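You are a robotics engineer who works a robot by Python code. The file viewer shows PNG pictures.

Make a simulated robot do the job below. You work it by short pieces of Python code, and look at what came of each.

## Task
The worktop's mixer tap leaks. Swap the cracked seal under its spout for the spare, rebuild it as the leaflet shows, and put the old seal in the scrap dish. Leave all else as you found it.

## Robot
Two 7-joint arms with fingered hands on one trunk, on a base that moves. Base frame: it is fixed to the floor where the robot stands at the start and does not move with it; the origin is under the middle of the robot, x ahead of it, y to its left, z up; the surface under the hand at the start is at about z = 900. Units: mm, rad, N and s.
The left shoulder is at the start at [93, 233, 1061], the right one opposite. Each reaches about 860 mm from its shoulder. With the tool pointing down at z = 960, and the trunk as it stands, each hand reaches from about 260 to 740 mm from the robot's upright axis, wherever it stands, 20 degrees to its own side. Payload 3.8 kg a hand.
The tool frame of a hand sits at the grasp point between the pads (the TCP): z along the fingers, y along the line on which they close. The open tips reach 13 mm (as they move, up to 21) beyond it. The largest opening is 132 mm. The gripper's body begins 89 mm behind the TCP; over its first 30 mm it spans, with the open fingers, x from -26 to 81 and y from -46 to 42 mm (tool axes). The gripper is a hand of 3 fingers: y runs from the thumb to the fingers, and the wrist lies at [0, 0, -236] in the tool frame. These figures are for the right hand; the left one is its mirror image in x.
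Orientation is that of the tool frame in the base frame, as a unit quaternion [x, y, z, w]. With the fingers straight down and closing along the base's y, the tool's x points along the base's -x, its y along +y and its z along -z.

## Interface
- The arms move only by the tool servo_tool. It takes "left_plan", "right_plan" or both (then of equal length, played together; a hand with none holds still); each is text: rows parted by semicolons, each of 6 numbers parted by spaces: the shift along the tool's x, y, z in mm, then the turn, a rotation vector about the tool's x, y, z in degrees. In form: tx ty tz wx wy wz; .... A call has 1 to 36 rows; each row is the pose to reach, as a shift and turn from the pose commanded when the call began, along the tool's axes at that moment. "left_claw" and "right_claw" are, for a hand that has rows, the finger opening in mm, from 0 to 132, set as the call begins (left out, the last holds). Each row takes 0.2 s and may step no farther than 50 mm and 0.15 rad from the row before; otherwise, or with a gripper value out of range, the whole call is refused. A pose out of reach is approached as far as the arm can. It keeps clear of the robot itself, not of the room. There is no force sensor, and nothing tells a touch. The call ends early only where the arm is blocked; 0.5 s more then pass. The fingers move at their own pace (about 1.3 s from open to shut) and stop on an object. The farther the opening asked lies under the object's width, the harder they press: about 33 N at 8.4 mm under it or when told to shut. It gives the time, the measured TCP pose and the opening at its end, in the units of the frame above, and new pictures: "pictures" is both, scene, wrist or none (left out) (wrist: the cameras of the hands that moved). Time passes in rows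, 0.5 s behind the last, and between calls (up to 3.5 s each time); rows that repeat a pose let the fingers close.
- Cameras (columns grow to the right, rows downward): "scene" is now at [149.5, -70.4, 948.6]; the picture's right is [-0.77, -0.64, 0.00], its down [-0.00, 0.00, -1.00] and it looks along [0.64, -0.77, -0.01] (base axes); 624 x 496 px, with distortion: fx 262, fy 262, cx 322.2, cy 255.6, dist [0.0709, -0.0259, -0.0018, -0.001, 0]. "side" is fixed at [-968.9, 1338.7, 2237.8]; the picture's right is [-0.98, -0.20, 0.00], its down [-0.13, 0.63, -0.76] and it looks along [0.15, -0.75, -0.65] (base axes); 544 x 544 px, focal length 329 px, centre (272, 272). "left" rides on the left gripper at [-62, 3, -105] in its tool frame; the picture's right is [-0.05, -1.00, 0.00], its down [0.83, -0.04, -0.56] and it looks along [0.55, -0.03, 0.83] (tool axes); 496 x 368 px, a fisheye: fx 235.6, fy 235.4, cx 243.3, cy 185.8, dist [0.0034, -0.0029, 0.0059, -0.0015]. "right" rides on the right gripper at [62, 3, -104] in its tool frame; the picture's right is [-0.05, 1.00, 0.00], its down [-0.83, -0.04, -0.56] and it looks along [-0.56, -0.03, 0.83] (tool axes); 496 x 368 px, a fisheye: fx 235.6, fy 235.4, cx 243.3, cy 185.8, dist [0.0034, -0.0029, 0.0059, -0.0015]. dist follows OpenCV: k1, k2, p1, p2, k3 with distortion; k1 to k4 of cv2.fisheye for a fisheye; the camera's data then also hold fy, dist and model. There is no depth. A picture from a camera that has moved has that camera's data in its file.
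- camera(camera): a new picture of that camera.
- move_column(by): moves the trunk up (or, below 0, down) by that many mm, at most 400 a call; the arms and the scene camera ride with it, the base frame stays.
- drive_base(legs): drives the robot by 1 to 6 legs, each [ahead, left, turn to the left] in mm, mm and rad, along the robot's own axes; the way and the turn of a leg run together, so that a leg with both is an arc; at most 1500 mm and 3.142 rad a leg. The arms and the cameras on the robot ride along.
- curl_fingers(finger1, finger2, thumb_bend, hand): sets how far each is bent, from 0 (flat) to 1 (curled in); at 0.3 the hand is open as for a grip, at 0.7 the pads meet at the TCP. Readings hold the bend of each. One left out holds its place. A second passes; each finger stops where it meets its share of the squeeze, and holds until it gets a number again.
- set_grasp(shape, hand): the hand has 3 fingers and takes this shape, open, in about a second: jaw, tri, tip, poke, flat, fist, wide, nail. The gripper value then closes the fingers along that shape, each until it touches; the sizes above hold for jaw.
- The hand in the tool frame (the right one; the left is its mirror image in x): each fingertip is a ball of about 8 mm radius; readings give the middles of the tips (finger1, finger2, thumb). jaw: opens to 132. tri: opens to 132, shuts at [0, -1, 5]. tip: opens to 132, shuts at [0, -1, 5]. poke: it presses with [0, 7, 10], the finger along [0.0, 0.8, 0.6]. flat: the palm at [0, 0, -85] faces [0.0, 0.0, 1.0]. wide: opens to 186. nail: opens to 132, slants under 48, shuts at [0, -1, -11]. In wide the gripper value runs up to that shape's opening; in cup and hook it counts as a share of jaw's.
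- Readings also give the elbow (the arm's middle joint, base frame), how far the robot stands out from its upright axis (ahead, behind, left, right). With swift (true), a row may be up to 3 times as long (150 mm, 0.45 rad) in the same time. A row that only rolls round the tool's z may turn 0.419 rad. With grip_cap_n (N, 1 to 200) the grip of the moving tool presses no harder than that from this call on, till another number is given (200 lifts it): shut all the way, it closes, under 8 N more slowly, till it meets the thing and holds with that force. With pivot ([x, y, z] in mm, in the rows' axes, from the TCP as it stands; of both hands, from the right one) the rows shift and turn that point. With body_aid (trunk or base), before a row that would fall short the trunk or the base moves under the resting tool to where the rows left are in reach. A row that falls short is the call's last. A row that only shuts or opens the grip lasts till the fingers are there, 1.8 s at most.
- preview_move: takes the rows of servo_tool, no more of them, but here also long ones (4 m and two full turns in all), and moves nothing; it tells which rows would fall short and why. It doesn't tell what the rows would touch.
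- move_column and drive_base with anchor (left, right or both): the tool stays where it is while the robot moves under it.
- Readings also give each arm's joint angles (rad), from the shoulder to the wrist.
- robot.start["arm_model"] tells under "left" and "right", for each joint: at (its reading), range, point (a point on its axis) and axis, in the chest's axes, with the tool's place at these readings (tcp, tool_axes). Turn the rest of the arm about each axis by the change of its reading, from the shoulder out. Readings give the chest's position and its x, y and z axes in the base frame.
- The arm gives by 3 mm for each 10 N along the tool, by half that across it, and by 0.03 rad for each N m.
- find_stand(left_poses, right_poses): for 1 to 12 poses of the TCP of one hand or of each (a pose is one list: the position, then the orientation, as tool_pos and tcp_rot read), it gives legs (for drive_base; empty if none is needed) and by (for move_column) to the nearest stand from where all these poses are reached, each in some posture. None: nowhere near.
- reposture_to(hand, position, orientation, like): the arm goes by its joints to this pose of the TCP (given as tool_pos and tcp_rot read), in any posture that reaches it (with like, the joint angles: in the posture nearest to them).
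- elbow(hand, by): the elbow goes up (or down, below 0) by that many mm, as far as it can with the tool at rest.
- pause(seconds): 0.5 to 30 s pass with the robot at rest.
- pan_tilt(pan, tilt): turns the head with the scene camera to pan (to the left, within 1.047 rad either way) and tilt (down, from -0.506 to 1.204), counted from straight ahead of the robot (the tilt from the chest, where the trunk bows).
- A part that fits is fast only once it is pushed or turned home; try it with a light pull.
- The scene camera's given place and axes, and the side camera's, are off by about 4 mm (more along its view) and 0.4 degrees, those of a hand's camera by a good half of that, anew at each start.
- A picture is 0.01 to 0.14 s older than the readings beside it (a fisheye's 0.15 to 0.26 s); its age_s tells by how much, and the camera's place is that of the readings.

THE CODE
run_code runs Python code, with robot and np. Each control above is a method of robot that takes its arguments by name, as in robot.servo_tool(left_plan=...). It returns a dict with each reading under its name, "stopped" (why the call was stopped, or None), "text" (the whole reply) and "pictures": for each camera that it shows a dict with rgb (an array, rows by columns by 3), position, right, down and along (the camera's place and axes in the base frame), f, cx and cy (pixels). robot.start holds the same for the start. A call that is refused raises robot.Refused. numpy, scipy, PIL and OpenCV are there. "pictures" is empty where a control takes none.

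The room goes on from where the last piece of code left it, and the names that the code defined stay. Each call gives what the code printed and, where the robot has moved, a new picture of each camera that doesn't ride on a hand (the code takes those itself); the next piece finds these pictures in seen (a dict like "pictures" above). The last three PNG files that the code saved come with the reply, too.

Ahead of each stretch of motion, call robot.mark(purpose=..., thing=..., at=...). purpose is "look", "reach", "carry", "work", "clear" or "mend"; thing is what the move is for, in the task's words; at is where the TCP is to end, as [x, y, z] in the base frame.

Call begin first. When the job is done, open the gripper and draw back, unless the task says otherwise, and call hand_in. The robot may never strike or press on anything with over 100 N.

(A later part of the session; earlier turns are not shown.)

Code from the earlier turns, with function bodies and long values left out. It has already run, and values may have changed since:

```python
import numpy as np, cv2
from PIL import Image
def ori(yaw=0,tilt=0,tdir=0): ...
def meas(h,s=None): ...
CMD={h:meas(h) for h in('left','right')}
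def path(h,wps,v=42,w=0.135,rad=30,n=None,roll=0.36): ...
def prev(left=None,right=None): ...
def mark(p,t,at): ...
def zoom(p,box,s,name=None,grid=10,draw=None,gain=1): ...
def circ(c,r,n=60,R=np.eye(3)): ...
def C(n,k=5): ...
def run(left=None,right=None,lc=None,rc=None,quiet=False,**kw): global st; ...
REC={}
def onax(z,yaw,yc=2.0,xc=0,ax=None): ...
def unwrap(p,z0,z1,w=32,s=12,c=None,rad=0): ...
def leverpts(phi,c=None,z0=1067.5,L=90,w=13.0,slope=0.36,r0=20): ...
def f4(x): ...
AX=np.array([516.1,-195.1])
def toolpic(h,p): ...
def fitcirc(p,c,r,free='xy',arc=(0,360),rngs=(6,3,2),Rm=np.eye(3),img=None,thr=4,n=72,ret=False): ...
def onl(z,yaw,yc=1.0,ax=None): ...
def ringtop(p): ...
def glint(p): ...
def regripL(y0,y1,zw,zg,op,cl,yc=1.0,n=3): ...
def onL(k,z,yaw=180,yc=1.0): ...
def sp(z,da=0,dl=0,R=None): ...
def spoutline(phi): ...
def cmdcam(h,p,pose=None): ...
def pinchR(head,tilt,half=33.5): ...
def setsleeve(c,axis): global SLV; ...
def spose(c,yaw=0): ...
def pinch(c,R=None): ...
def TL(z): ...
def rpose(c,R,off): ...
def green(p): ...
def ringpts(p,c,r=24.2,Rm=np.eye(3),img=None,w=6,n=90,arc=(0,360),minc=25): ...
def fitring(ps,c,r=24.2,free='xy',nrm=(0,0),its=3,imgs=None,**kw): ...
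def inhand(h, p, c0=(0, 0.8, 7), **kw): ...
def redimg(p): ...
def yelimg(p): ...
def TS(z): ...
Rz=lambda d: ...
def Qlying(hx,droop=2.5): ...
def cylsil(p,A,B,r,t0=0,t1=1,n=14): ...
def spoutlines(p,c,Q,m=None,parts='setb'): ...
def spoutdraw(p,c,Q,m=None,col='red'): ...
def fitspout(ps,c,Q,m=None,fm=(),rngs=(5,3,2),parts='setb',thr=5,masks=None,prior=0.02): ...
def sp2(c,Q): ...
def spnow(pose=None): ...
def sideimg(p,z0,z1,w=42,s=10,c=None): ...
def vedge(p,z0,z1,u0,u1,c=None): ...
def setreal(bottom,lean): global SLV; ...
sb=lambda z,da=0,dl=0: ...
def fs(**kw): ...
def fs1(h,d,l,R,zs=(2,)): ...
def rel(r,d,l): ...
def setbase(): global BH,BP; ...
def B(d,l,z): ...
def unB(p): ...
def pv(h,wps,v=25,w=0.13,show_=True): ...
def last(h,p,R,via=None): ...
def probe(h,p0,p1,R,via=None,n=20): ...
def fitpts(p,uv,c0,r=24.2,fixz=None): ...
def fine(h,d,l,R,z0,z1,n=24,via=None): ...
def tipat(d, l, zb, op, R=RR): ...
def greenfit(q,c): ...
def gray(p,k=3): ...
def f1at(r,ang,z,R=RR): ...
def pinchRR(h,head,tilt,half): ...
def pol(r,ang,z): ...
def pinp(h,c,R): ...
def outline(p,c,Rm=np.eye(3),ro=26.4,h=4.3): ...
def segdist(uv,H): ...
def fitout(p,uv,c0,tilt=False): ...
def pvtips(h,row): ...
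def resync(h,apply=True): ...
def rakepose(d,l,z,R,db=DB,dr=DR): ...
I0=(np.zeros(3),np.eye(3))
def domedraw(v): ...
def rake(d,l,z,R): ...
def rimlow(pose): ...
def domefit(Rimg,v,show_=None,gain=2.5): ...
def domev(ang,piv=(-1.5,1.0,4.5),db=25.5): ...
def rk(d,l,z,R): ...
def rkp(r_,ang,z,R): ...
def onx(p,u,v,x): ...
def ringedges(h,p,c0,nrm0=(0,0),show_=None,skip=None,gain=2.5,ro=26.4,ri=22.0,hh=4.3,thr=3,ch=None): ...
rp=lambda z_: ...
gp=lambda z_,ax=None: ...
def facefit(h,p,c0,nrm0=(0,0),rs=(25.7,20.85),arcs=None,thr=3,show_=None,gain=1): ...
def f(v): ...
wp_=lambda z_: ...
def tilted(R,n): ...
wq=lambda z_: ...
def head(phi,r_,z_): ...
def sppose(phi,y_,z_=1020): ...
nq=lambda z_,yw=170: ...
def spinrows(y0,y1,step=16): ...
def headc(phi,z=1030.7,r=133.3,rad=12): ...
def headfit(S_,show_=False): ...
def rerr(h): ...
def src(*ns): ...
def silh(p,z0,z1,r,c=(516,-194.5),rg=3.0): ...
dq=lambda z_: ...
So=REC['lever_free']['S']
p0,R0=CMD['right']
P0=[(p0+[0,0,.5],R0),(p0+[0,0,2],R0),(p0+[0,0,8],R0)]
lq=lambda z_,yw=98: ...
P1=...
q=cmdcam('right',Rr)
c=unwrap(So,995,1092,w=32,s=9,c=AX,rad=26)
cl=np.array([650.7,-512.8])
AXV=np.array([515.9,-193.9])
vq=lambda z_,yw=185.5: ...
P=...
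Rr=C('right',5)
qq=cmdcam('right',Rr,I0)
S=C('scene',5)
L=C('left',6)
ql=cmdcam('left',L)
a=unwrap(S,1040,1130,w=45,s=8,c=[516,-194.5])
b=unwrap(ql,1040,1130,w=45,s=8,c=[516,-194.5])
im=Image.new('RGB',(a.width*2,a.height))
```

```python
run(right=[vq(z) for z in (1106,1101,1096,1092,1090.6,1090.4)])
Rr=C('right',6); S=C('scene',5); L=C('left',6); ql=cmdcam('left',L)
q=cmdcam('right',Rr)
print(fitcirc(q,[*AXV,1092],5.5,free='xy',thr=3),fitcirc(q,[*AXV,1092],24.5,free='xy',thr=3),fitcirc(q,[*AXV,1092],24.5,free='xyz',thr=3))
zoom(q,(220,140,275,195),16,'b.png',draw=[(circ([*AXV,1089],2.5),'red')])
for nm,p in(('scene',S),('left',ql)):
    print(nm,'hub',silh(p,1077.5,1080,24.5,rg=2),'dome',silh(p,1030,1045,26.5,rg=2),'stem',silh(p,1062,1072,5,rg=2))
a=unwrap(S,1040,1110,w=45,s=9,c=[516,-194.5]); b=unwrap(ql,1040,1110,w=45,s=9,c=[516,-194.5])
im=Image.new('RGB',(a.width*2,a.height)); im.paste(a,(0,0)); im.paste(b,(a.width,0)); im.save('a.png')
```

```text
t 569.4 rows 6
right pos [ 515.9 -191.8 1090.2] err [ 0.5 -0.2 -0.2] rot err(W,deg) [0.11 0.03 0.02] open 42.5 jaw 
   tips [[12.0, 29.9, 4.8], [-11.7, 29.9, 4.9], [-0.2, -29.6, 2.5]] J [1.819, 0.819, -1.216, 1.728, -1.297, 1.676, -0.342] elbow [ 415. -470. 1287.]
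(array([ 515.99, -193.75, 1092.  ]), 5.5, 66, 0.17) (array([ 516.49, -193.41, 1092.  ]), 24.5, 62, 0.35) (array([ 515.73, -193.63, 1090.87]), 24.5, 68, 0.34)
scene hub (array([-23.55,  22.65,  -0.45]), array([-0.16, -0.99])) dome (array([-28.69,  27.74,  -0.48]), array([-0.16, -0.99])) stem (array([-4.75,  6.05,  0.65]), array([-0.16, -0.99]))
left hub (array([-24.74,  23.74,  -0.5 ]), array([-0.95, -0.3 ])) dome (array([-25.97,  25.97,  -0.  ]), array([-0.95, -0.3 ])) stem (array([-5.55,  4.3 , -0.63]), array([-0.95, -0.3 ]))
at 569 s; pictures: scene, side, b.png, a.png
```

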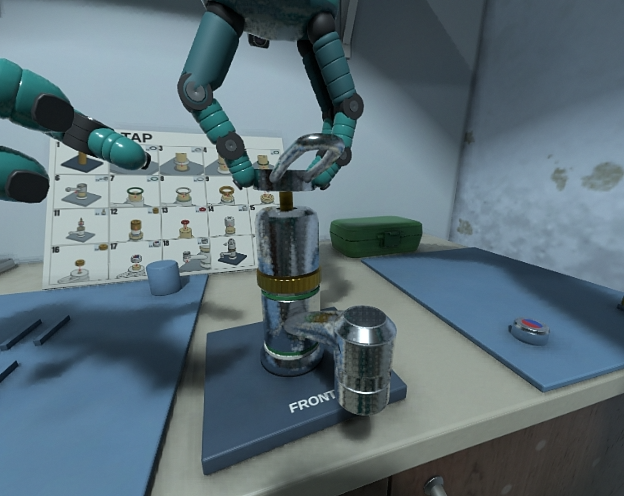

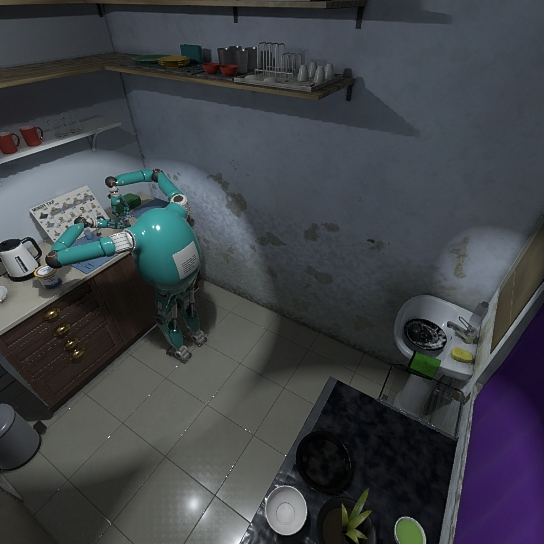

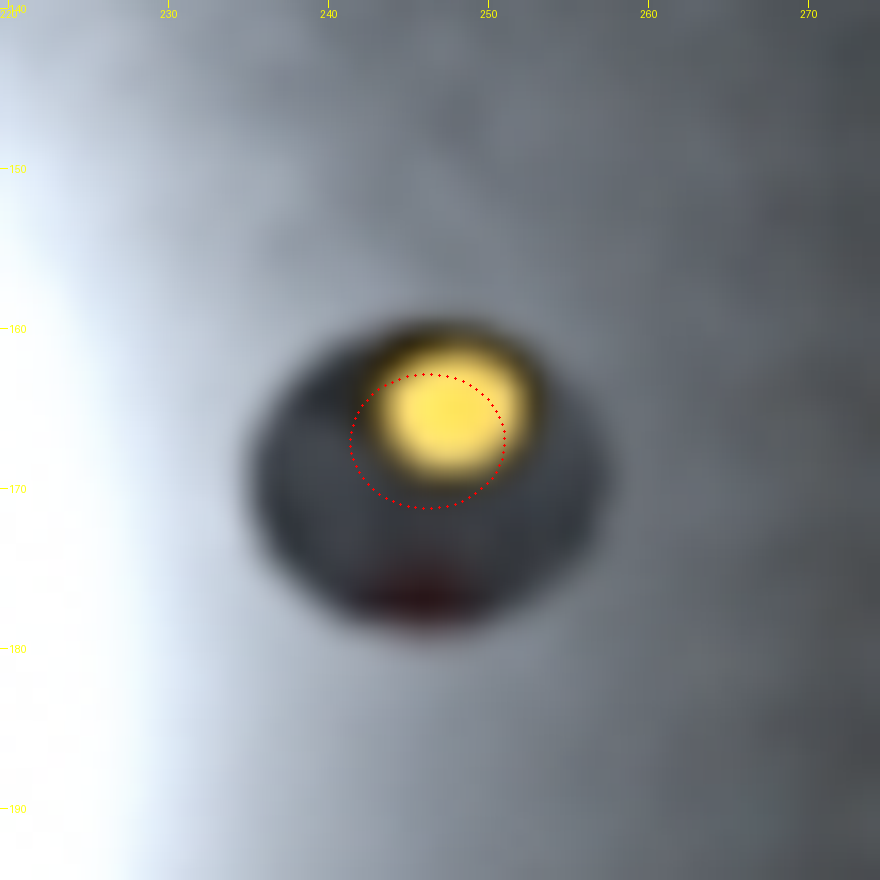

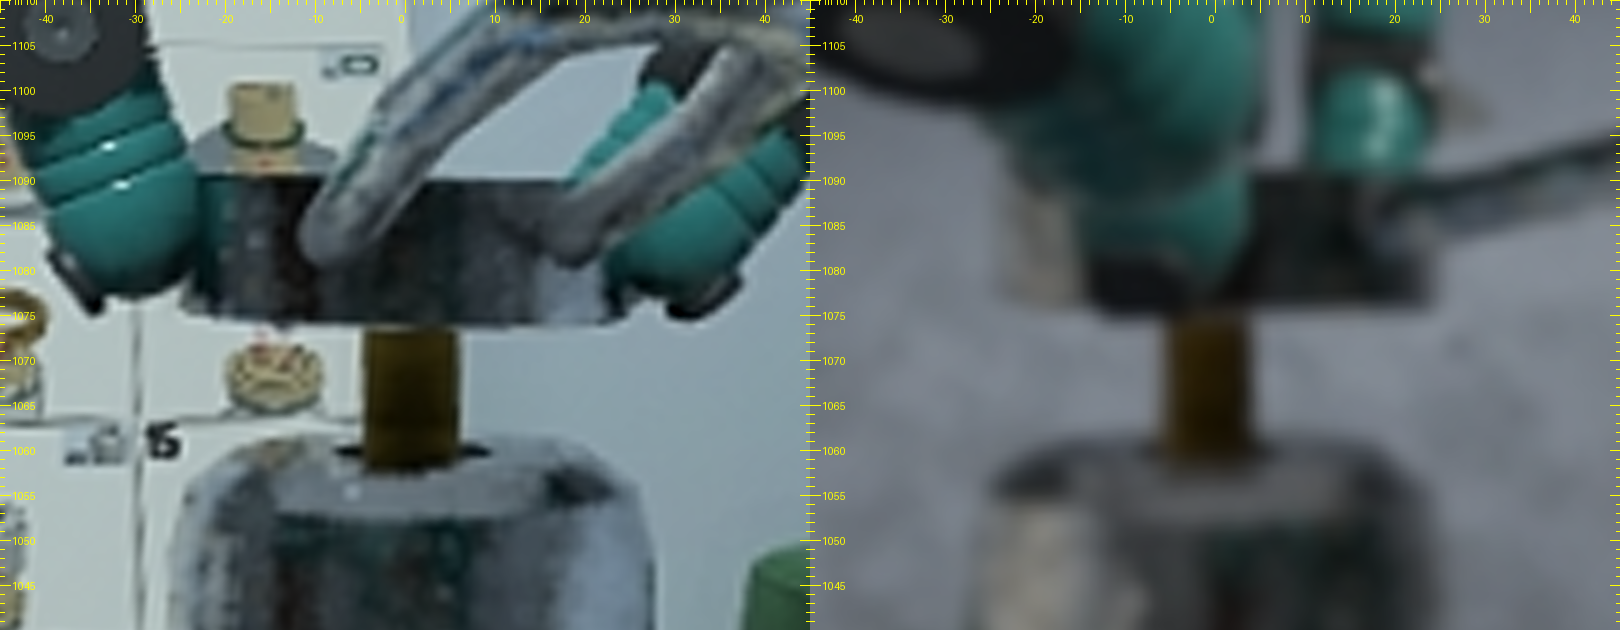

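```python
AXV=AXV+[1.0,-0.7]
run(right=[vq(z) for z in (1090.2,1089,1087.5,1085.5,1083,1080,1077.5,1075.8,1074.8,1074.5)])
Rr=C('right',6); S=C('scene',5); L=C('left',6); ql=cmdcam('left',L)
q=cmdcam('right',Rr)
zoom(q,(180,110,320,310),5,'b.png',draw=[(circ([*AXV,1089],2.5),'red'),(leverpts(185,AXV),'lime')])
a=unwrap(S,1040,1110,w=35,s=9,c=[516,-194.5]); b=unwrap(ql,1040,1110,w=35,s=9,c=[516,-194.5]); c=unwrap(REC['tnut_free']['S'],1040,1110,w=35,s=9,c=AX)
im=Image.new('RGB',(a.width*3,a.height)); im.paste(a,(0,0)); im.paste(b,(a.width,0)); im.paste(c,(a.width*2,0)); im.save('a.png')
```

```text
t 571.5 rows 10
right pos [ 517.6 -192.  1075. ] err [1.1 0.4 0.5] rot err(W,deg) [ 0.14 -0.09  0.02] open 42.5 jaw 
   tips [[12.0, 29.9, 4.8], [-11.7, 29.9, 4.9], [-0.2, -29.6, 2.5]] J [1.792, 0.819, -1.227, 1.744, -1.323, 1.653, -0.339] elbow [ 420. -471. 1280.]
at 572 s; pictures: scene, side, b.png, a.png
```

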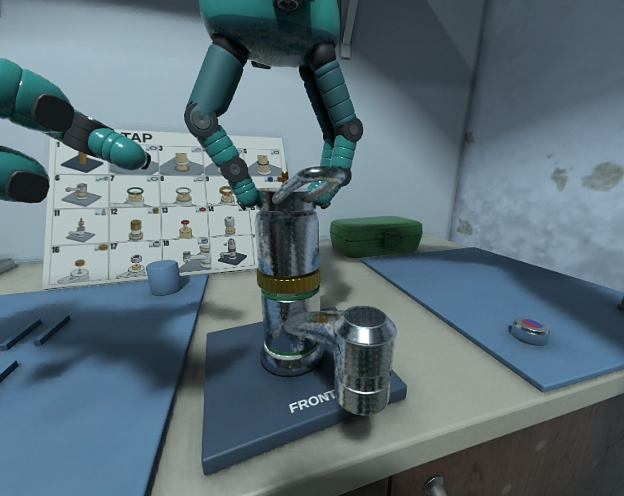

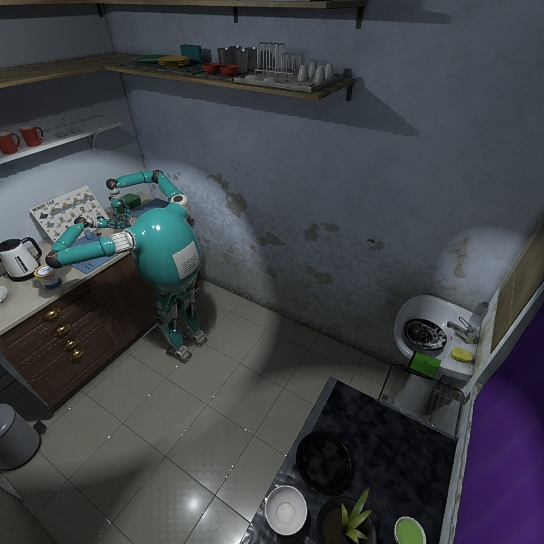

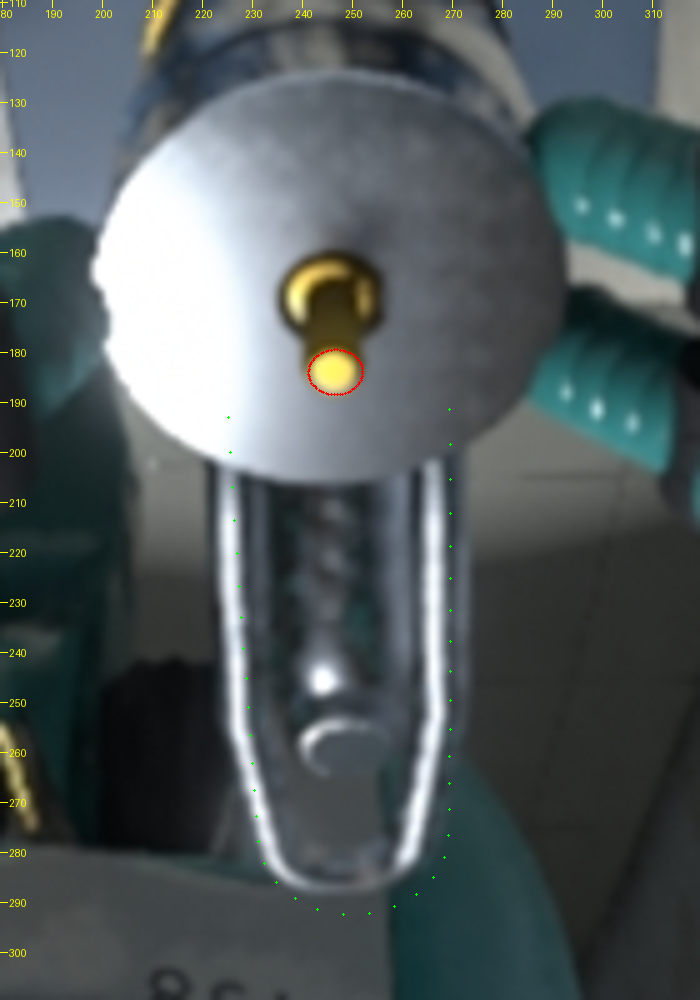

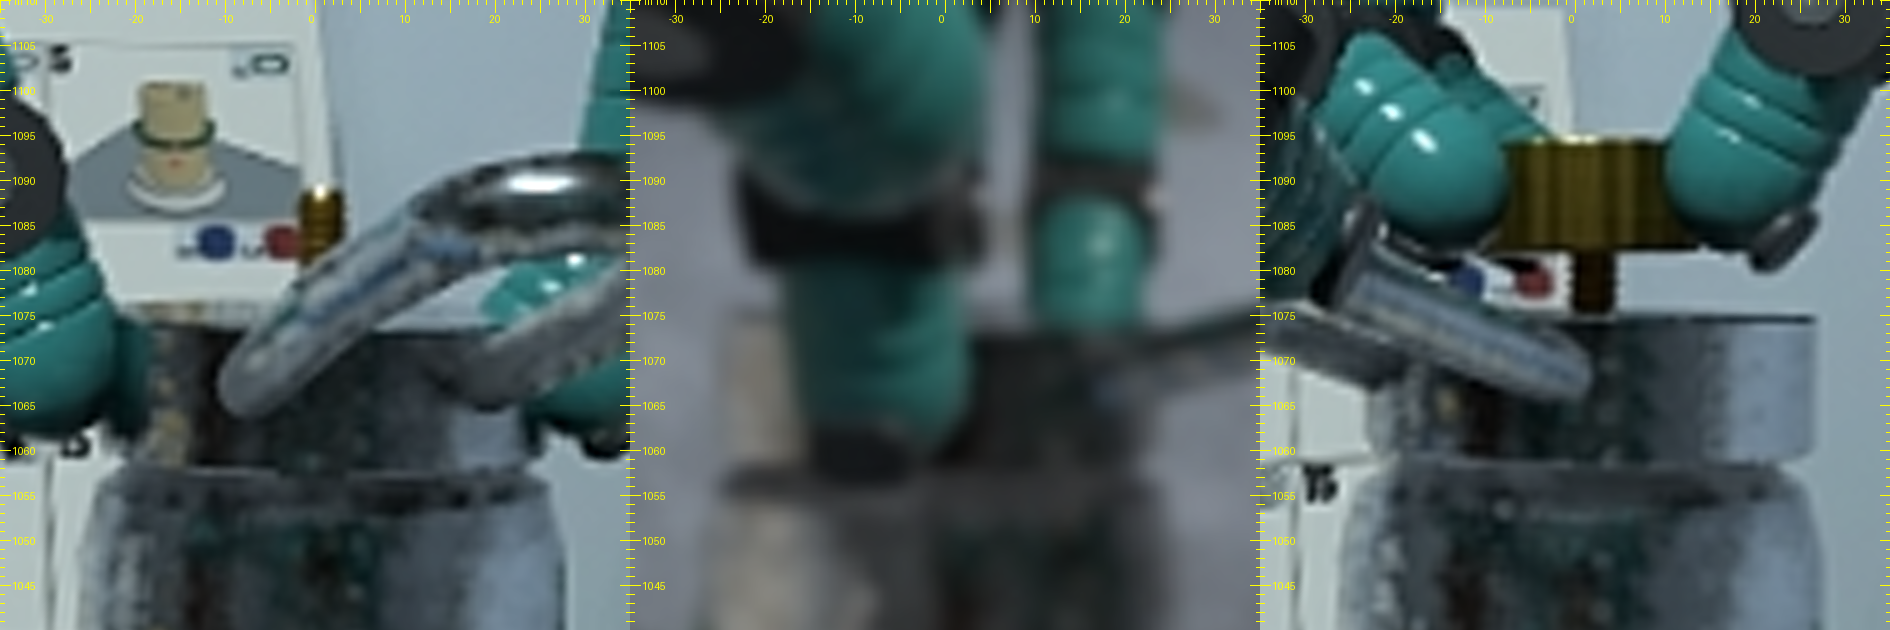

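```python
REC['lever_on']=dict(cmd=CMD['right'],R=Rr,S=S,L=L)
tn=np.array([485.8,-643.7]); tq=lambda z_:onax(z_,180,2.0,0,tn)
mark('reach','thumb nut',tq(925.3)[0])
p0,R0=CMD['right']
P0=[(p0+[0,0,.3],R0),(p0+[0,0,1.5],R0),(p0+[0,0,8],R0)]
CMD['right']=P0[-1]; P1=path('right',[(p0+[0,-1,48],R0),(np.array([512,-290,1125.]),ori(184)),(np.array([490,-600,1020.]),ori(180)),tq(960)],v=40,rad=35)+[tq(958)]; CMD['right']=(p0,R0)
print([np.round(p[0]) for p in P1[:5]])
P=P0+P1
run(right=P[:9],rc=66,quiet=True); run(right=P[9:],rc=38)
Rr=C('right',6); q=cmdcam('right',Rr)
print(fitcirc(q,[*tn,924.4],12.25,free='xy',thr=3),fitcirc(q,[*tn,924.4],2.8,free='xyr',thr=3))
zoom(q,(190,90,310,200),8,'a.png',draw=[(circ([*tn,924.4],12.25),'red')])
S=C('scene',5); L=C('left',6); ql=cmdcam('left',L)
a=unwrap(S,1040,1110,w=45,s=9,c=[516,-194.5]); b=unwrap(ql,1040,1110,w=45,s=9,c=[516,-194.5])
im=Image.new('RGB',(a.width*2,a.height)); im.paste(a,(0,0)); im.paste(b,(a.width,0)); im.save('b.png')
```

```text
[array([ 516., -193., 1100.]), array([ 515., -216., 1123.]), array([ 514., -254., 1124.]), array([ 512., -291., 1122.]), array([ 509., -328., 1112.])]
t 577.0 rows 10
right pos [ 485.5 -640.7  959.3] err [-0.3  1.   1.3] rot err(W,deg) [ 0.34  0.06 -0.05] open 37.7 jaw 
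   tips [[11.6, 26.8, 5.2], [-12.0, 26.5, 5.4], [0.2, -28.2, 3.4]] J [1.201, 1.749, -1.264, 1.693, -1.351, 1.33, -1.353] elbow [ 196. -677. 1259.]
(array([ 486.07, -645.39,  924.4 ]), 12.25, 72, 0.42) (array([ 486.15, -645.31,  924.4 ]), np.float64(3.01), 72, 0.04)
at 577 s; pictures: scene, side, a.png, b.png
```

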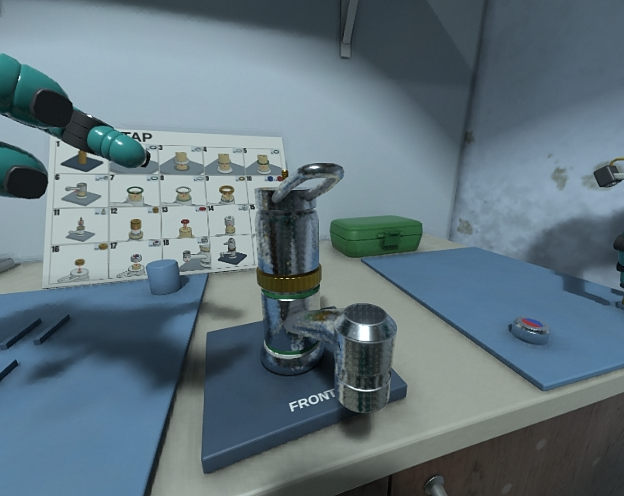

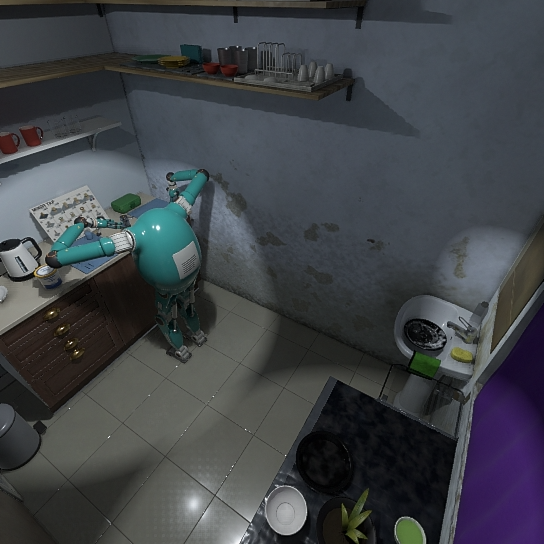

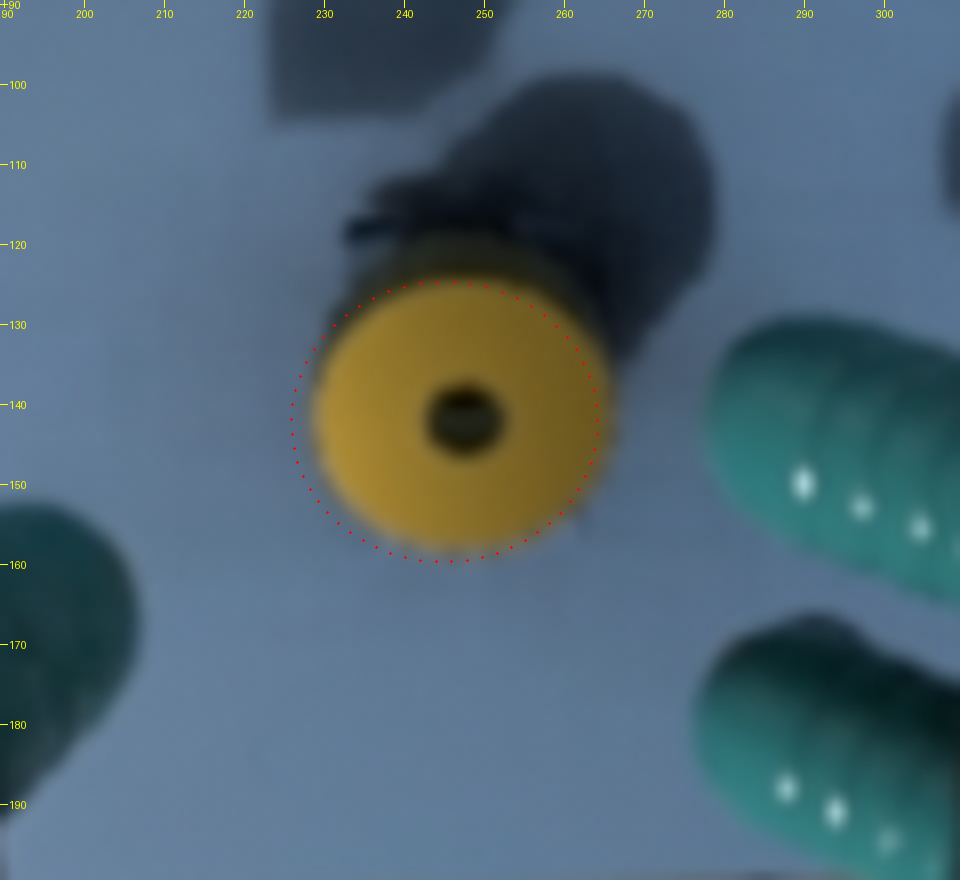

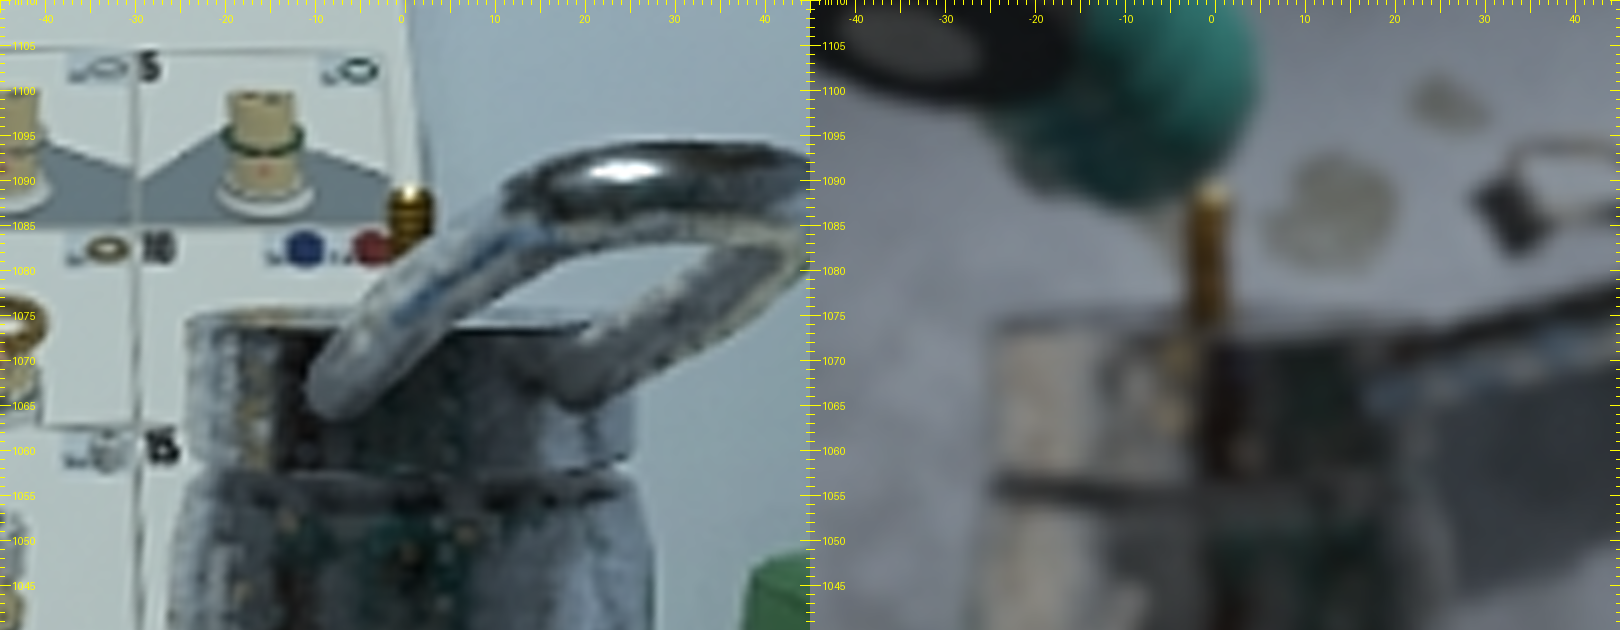

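```python
tn=np.array([486.1,-645.3])
run(right=[tq(z) for z in (953,942,932,927,925.4)],quiet=True)
run(right=[tq(925.2)]*4,rc=11)
Rr=C('right',6); qq=cmdcam('right',Rr,I0)
print(fitcirc(qq,[0,2,0.8],2.9,free='xyr',thr=3),fitcirc(qq,[0,2,.8],12,free='xy',thr=3))
zoom(Rr,(190,120,310,230),8,'a.png')
```

```text
t 579.8 rows 4
right pos [ 485.9 -643.1  925.6] err [-0.2  0.2  0.4] rot err(W,deg) [ 0.34  0.06 -0.05] open 18.6 jaw 
   tips [[12.2, 15.4, 3.8], [-11.6, 16.1, 3.2], [0.4, -13.7, 2.0]] J [1.201, 1.703, -1.37, 1.665, -1.37, 1.239, -1.358] elbow [ 207. -677. 1255.]
(array([-2.38,  3.37,  0.8 ]), np.float64(3.13), 72, 0.07) (array([-1.99,  3.55,  0.8 ]), 12, 71, 0.29)
at 580 s; pictures: scene, side, a.png
```

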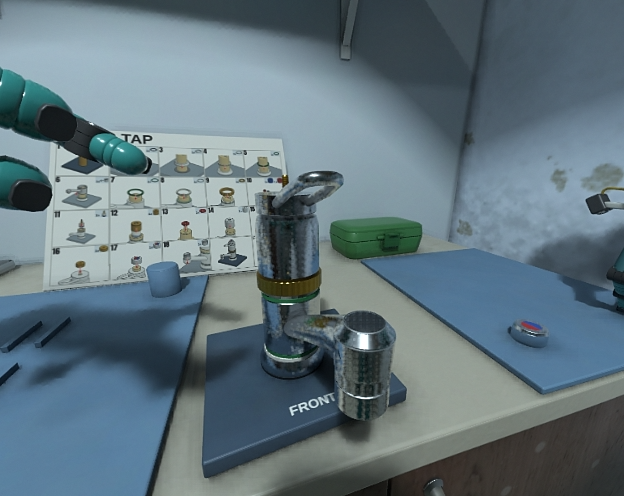

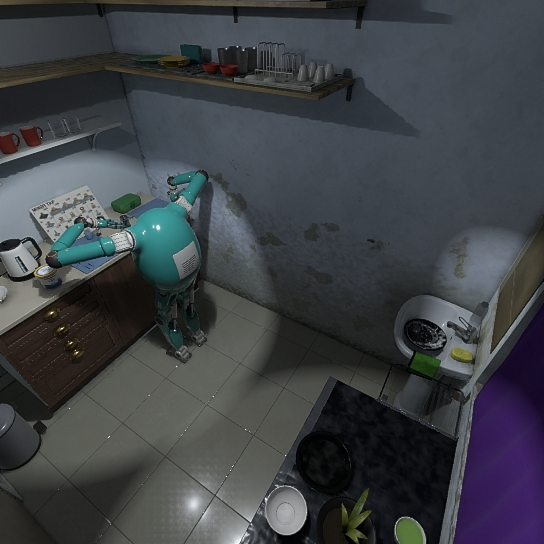

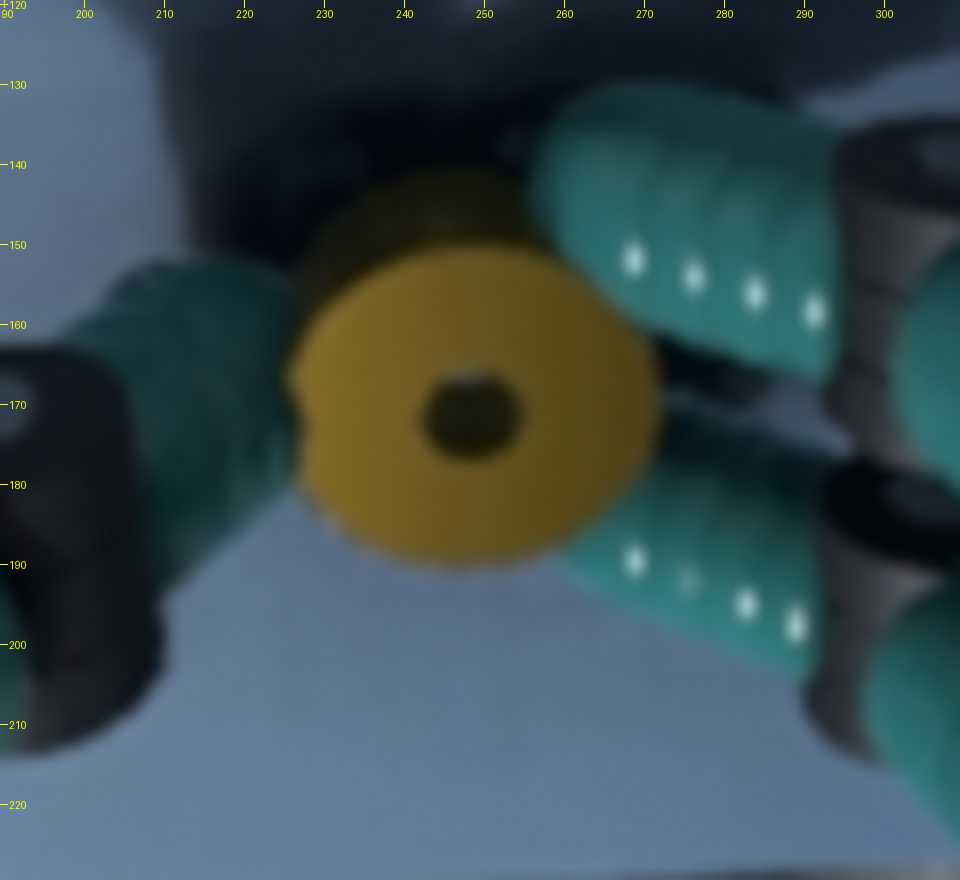

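```python
mark('carry','thumb nut',[516.9,-194.6,1094])
AXT=np.array([516.7,-194.6]); offT=[0.0,3.3]
uq=lambda z_,yw=330:onax(z_,yw,offT[1],offT[0],AXT)
P=[tq(927),tq(933)]
p0=CMD['right']; CMD['right']=P[-1]
P+=path('right',[(np.array([487,-638,985.]),ori(188)),(np.array([500,-450,1085.]),ori(255)),(np.array([513,-240,1124.]),ori(322)),uq(1117)],v=34,w=0.14,rad=40)+[uq(1109),uq(1106.2),uq(1106)]
CMD['right']=p0
prev(right=P); run(right=P)
Rr=C('right',6); qq=cmdcam('right',Rr,I0)
print(fitcirc(qq,[0,3.3,-2],3,free='xyr',thr=3),fitcirc(qq,[0,3.3,-2],12,free='xyr',thr=3))
zoom(Rr,(190,110,310,220),8,'b.png')
S=C('scene',6); L=C('left',6); ql=cmdcam('left',L)
a=unwrap(S,1065,1120,w=30,s=14,c=[516,-194.5]); b=unwrap(ql,1065,1120,w=30,s=14,c=[516,-194.5])
im=Image.new('RGB',(a.width*2,a.height)); im.paste(a,(0,0)); im.paste(b,(a.width,0)); im.save('a.png')
```

```text
26 rows: every row is in reach
right fingertips at the last pose, as now bent (base frame): [[418.0, -345.0, 1102.0], [434.0, -363.0, 1102.0], [403.0, -373.0, 1104.0]]
t 585.3 rows 26
right pos [ 515.5 -195.5 1105. ] err [ 0.4  2.  -1. ] rot err(W,deg) [0.12 0.1  0.29] open 19.0 jaw 
   tips [[12.2, 15.4, 3.8], [-12.6, 15.5, 4.2], [0.0, -14.8, 1.5]] J [1.772, 0.808, -1.093, 1.721, -1.328, 1.778, -2.855] elbow [ 419. -471. 1273.]
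(array([-0.51,  3.17, -2.  ]), np.float64(3.06), 72, 0.26) (array([-0.48,  3.24, -2.  ]), np.float64(11.75), 66, 0.32)
at 585 s; pictures: scene, side, b.png, a.png
```

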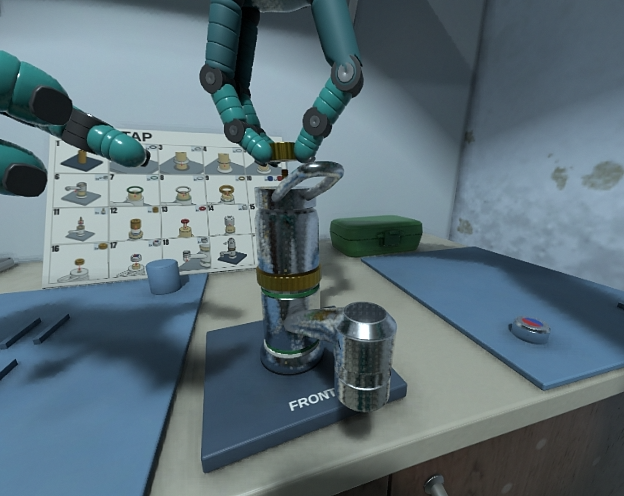

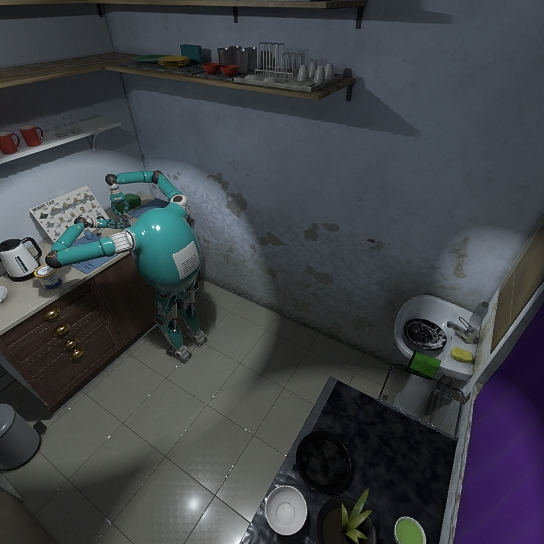

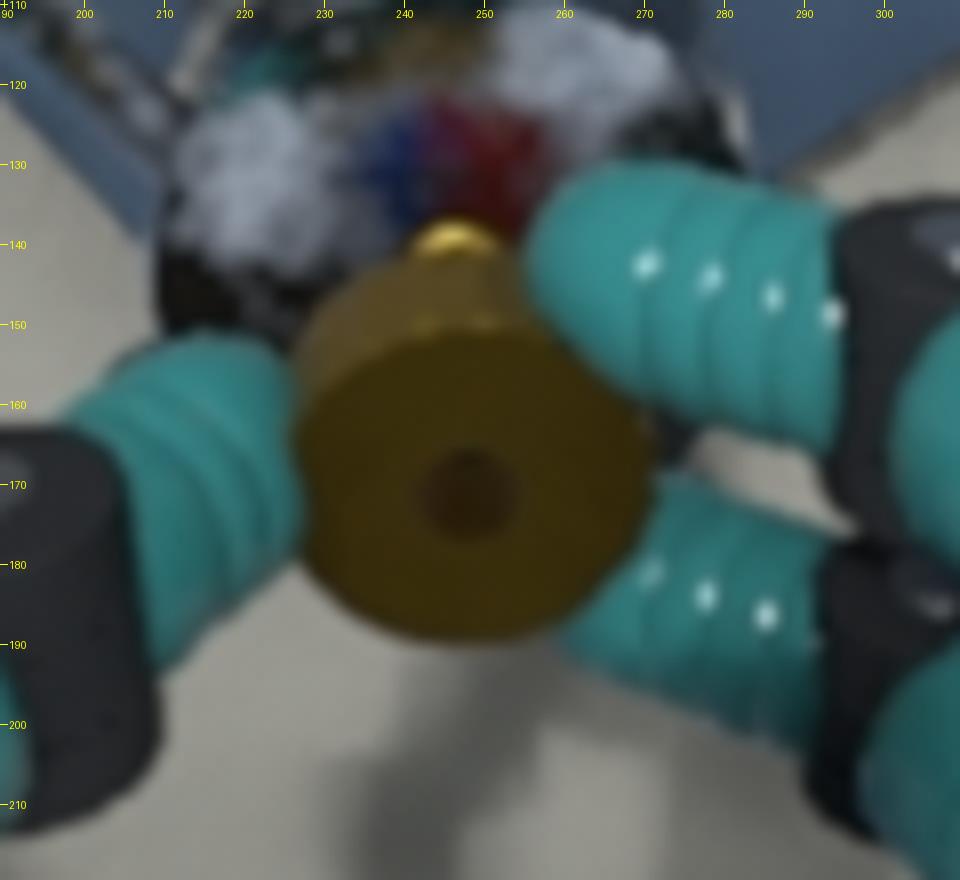

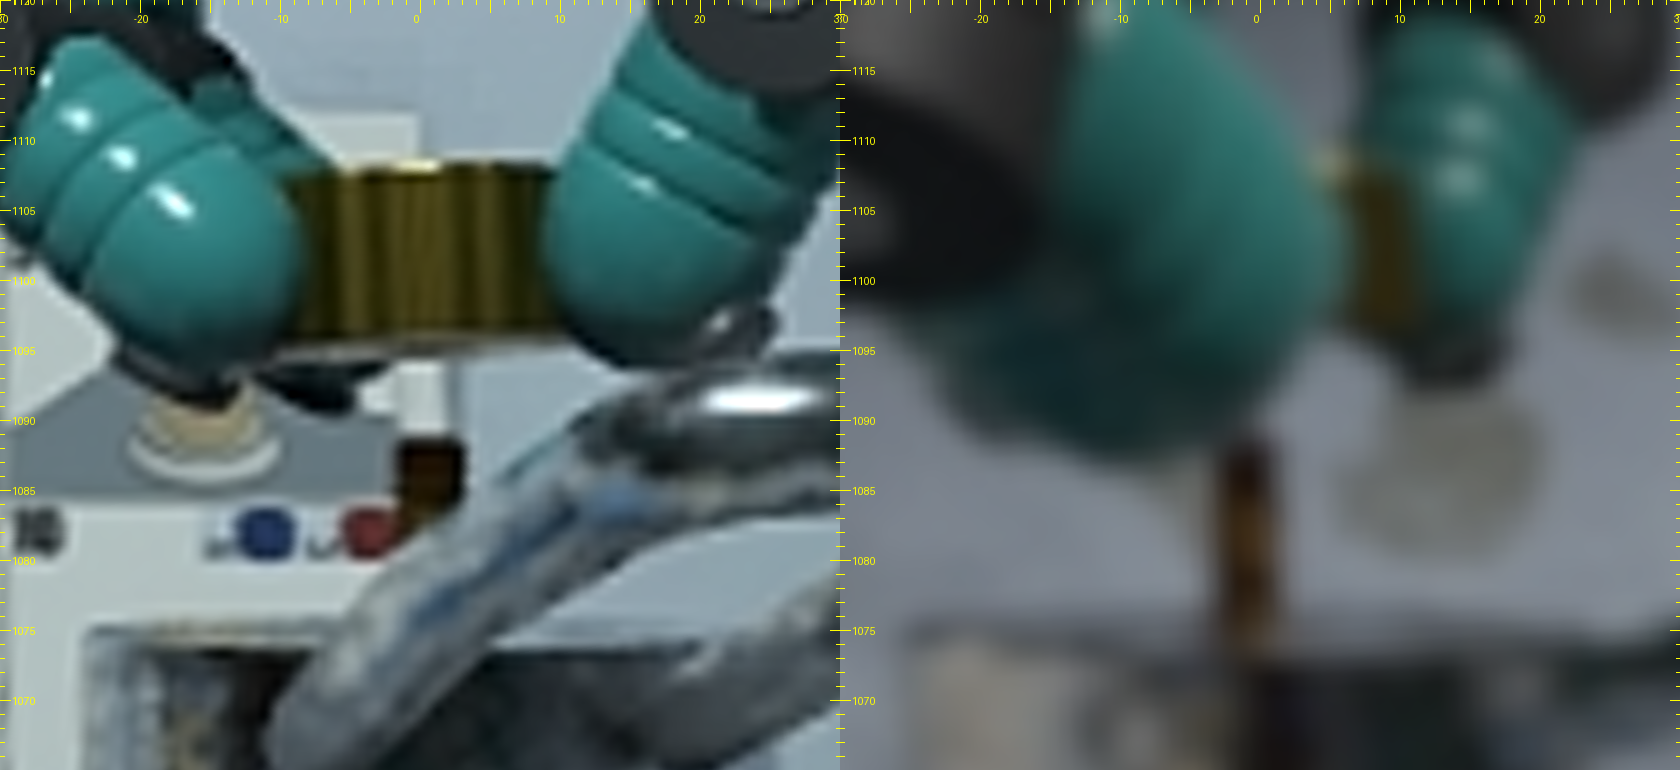

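```python
q=cmdcam('right',Rr)
print('nut top',fitcirc(q,[*AXT,1107.8],3.06,free='xy',thr=3),fitcirc(q,[*AXT,1107.8],11.75,free='xy',thr=3))
print('hub',fitcirc(q,[*AXT,1075.3],24.5,free='xy',thr=3,rngs=(4,2,2)))
print('shoulder',[fitcirc(q,[*AXT,1075],r_,free='xy',arc=(110,190),thr=3,rngs=(3,2,2)) for r_ in (4.3,5)])
zoom(q,(195,95,300,200),9,'a.png',draw=[(circ([*AXT,1075.3],24.5),'red'),(circ([*AXT,1075],4.5),'red'),(circ([*AXT,1107.8],11.75),'lime'),(circ([*AXT,1095.8],12.1),'cyan'),(circ([*AXT,1107.8],3),'lime')],gain=1.6)
q0=cmdcam('right',REC['lever_on']['R'],REC['lever_on']['cmd']); print('lever_on hub',fitcirc(q0,[*AXT,1075.3],24.5,free='xy',thr=3),fitcirc(q0,[*AXT,1089],2.3,free='xy',thr=3))
print(meas('right')[0],CMD['right'][0])
```

```text
nut top (array([ 517.18, -195.03, 1107.8 ]), 3.06, 72, 0.26) (array([ 517.19, -194.94, 1107.8 ]), 11.75, 66, 0.32)
hub (array([ 517.21, -194.72, 1075.3 ]), 24.5, 47, 0.53)
shoulder [(array([ 516.2 , -194.83, 1075.  ]), 4.3, 72, 0.04), (array([ 516.85, -195.21, 1075.  ]), 5, 72, 0.1)]
lever_on hub (array([ 516.96, -194.25, 1075.3 ]), 24.5, 68, 0.4) (array([ 517.04, -194.62, 1089.  ]), 2.3, 72, 0.37)
[ 515.5   -195.508 1105.   ] [ 515.05  -197.458 1106.   ]
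at 585 s; pictures: a.png
```

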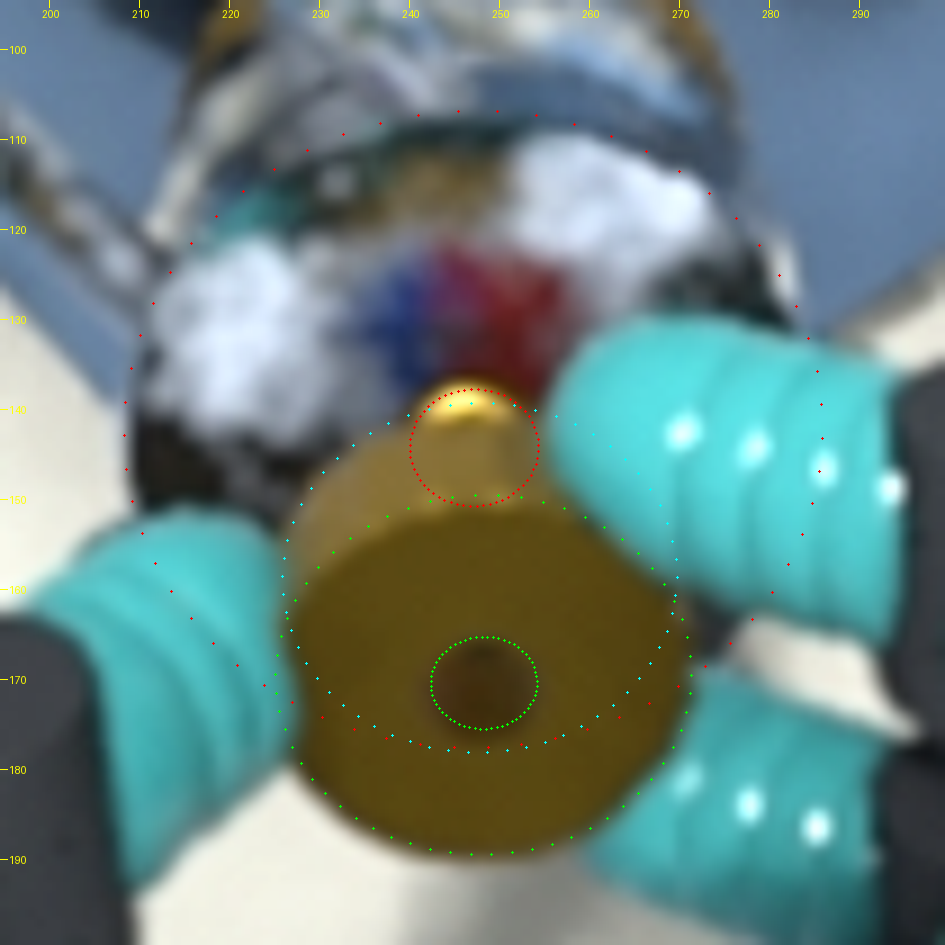

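```python
AXT=AXT+[0,0.3]
run(right=[uq(z) for z in (1104,1101.5,1099.5,1098,1096.5,1095,1094.2)])
Rr=C('right',6); qq=cmdcam('right',Rr,I0)
print(fitcirc(qq,[0,3.3,-2],3,free='xyr',thr=3),fitcirc(qq,[0,3.3,-2],12,free='xyr',thr=3))
zoom(Rr,(190,110,310,220),8,'b.png',gain=1.5)
S=C('scene',6); L=C('left',6); ql=cmdcam('left',L)
a=unwrap(S,1065,1120,w=30,s=14,c=[516,-194.5]); b=unwrap(ql,1065,1120,w=30,s=14,c=[516,-194.5])
im=Image.new('RGB',(a.width*2,a.height)); im.paste(a,(0,0)); im.paste(b,(a.width,0)); im.save('a.png')
```

```text
t 586.9 rows 7
right pos [ 515.  -197.4 1094.5] err [-0.  -0.2  0.3] rot err(W,deg) [0.12 0.1  0.29] open 19.0 jaw 
   tips [[12.2, 15.4, 3.8], [-12.6, 15.5, 4.2], [0.0, -14.8, 1.5]] J [1.751, 0.81, -1.1, 1.738, -1.344, 1.763, -2.852] elbow [ 420. -475. 1268.]
(array([-0.55,  3.2 , -2.  ]), np.float64(3.1), 72, 0.08) (array([-0.49,  3.24, -2.  ]), np.float64(11.75), 67, 0.32)
at 587 s; pictures: scene, side, b.png, a.png
```

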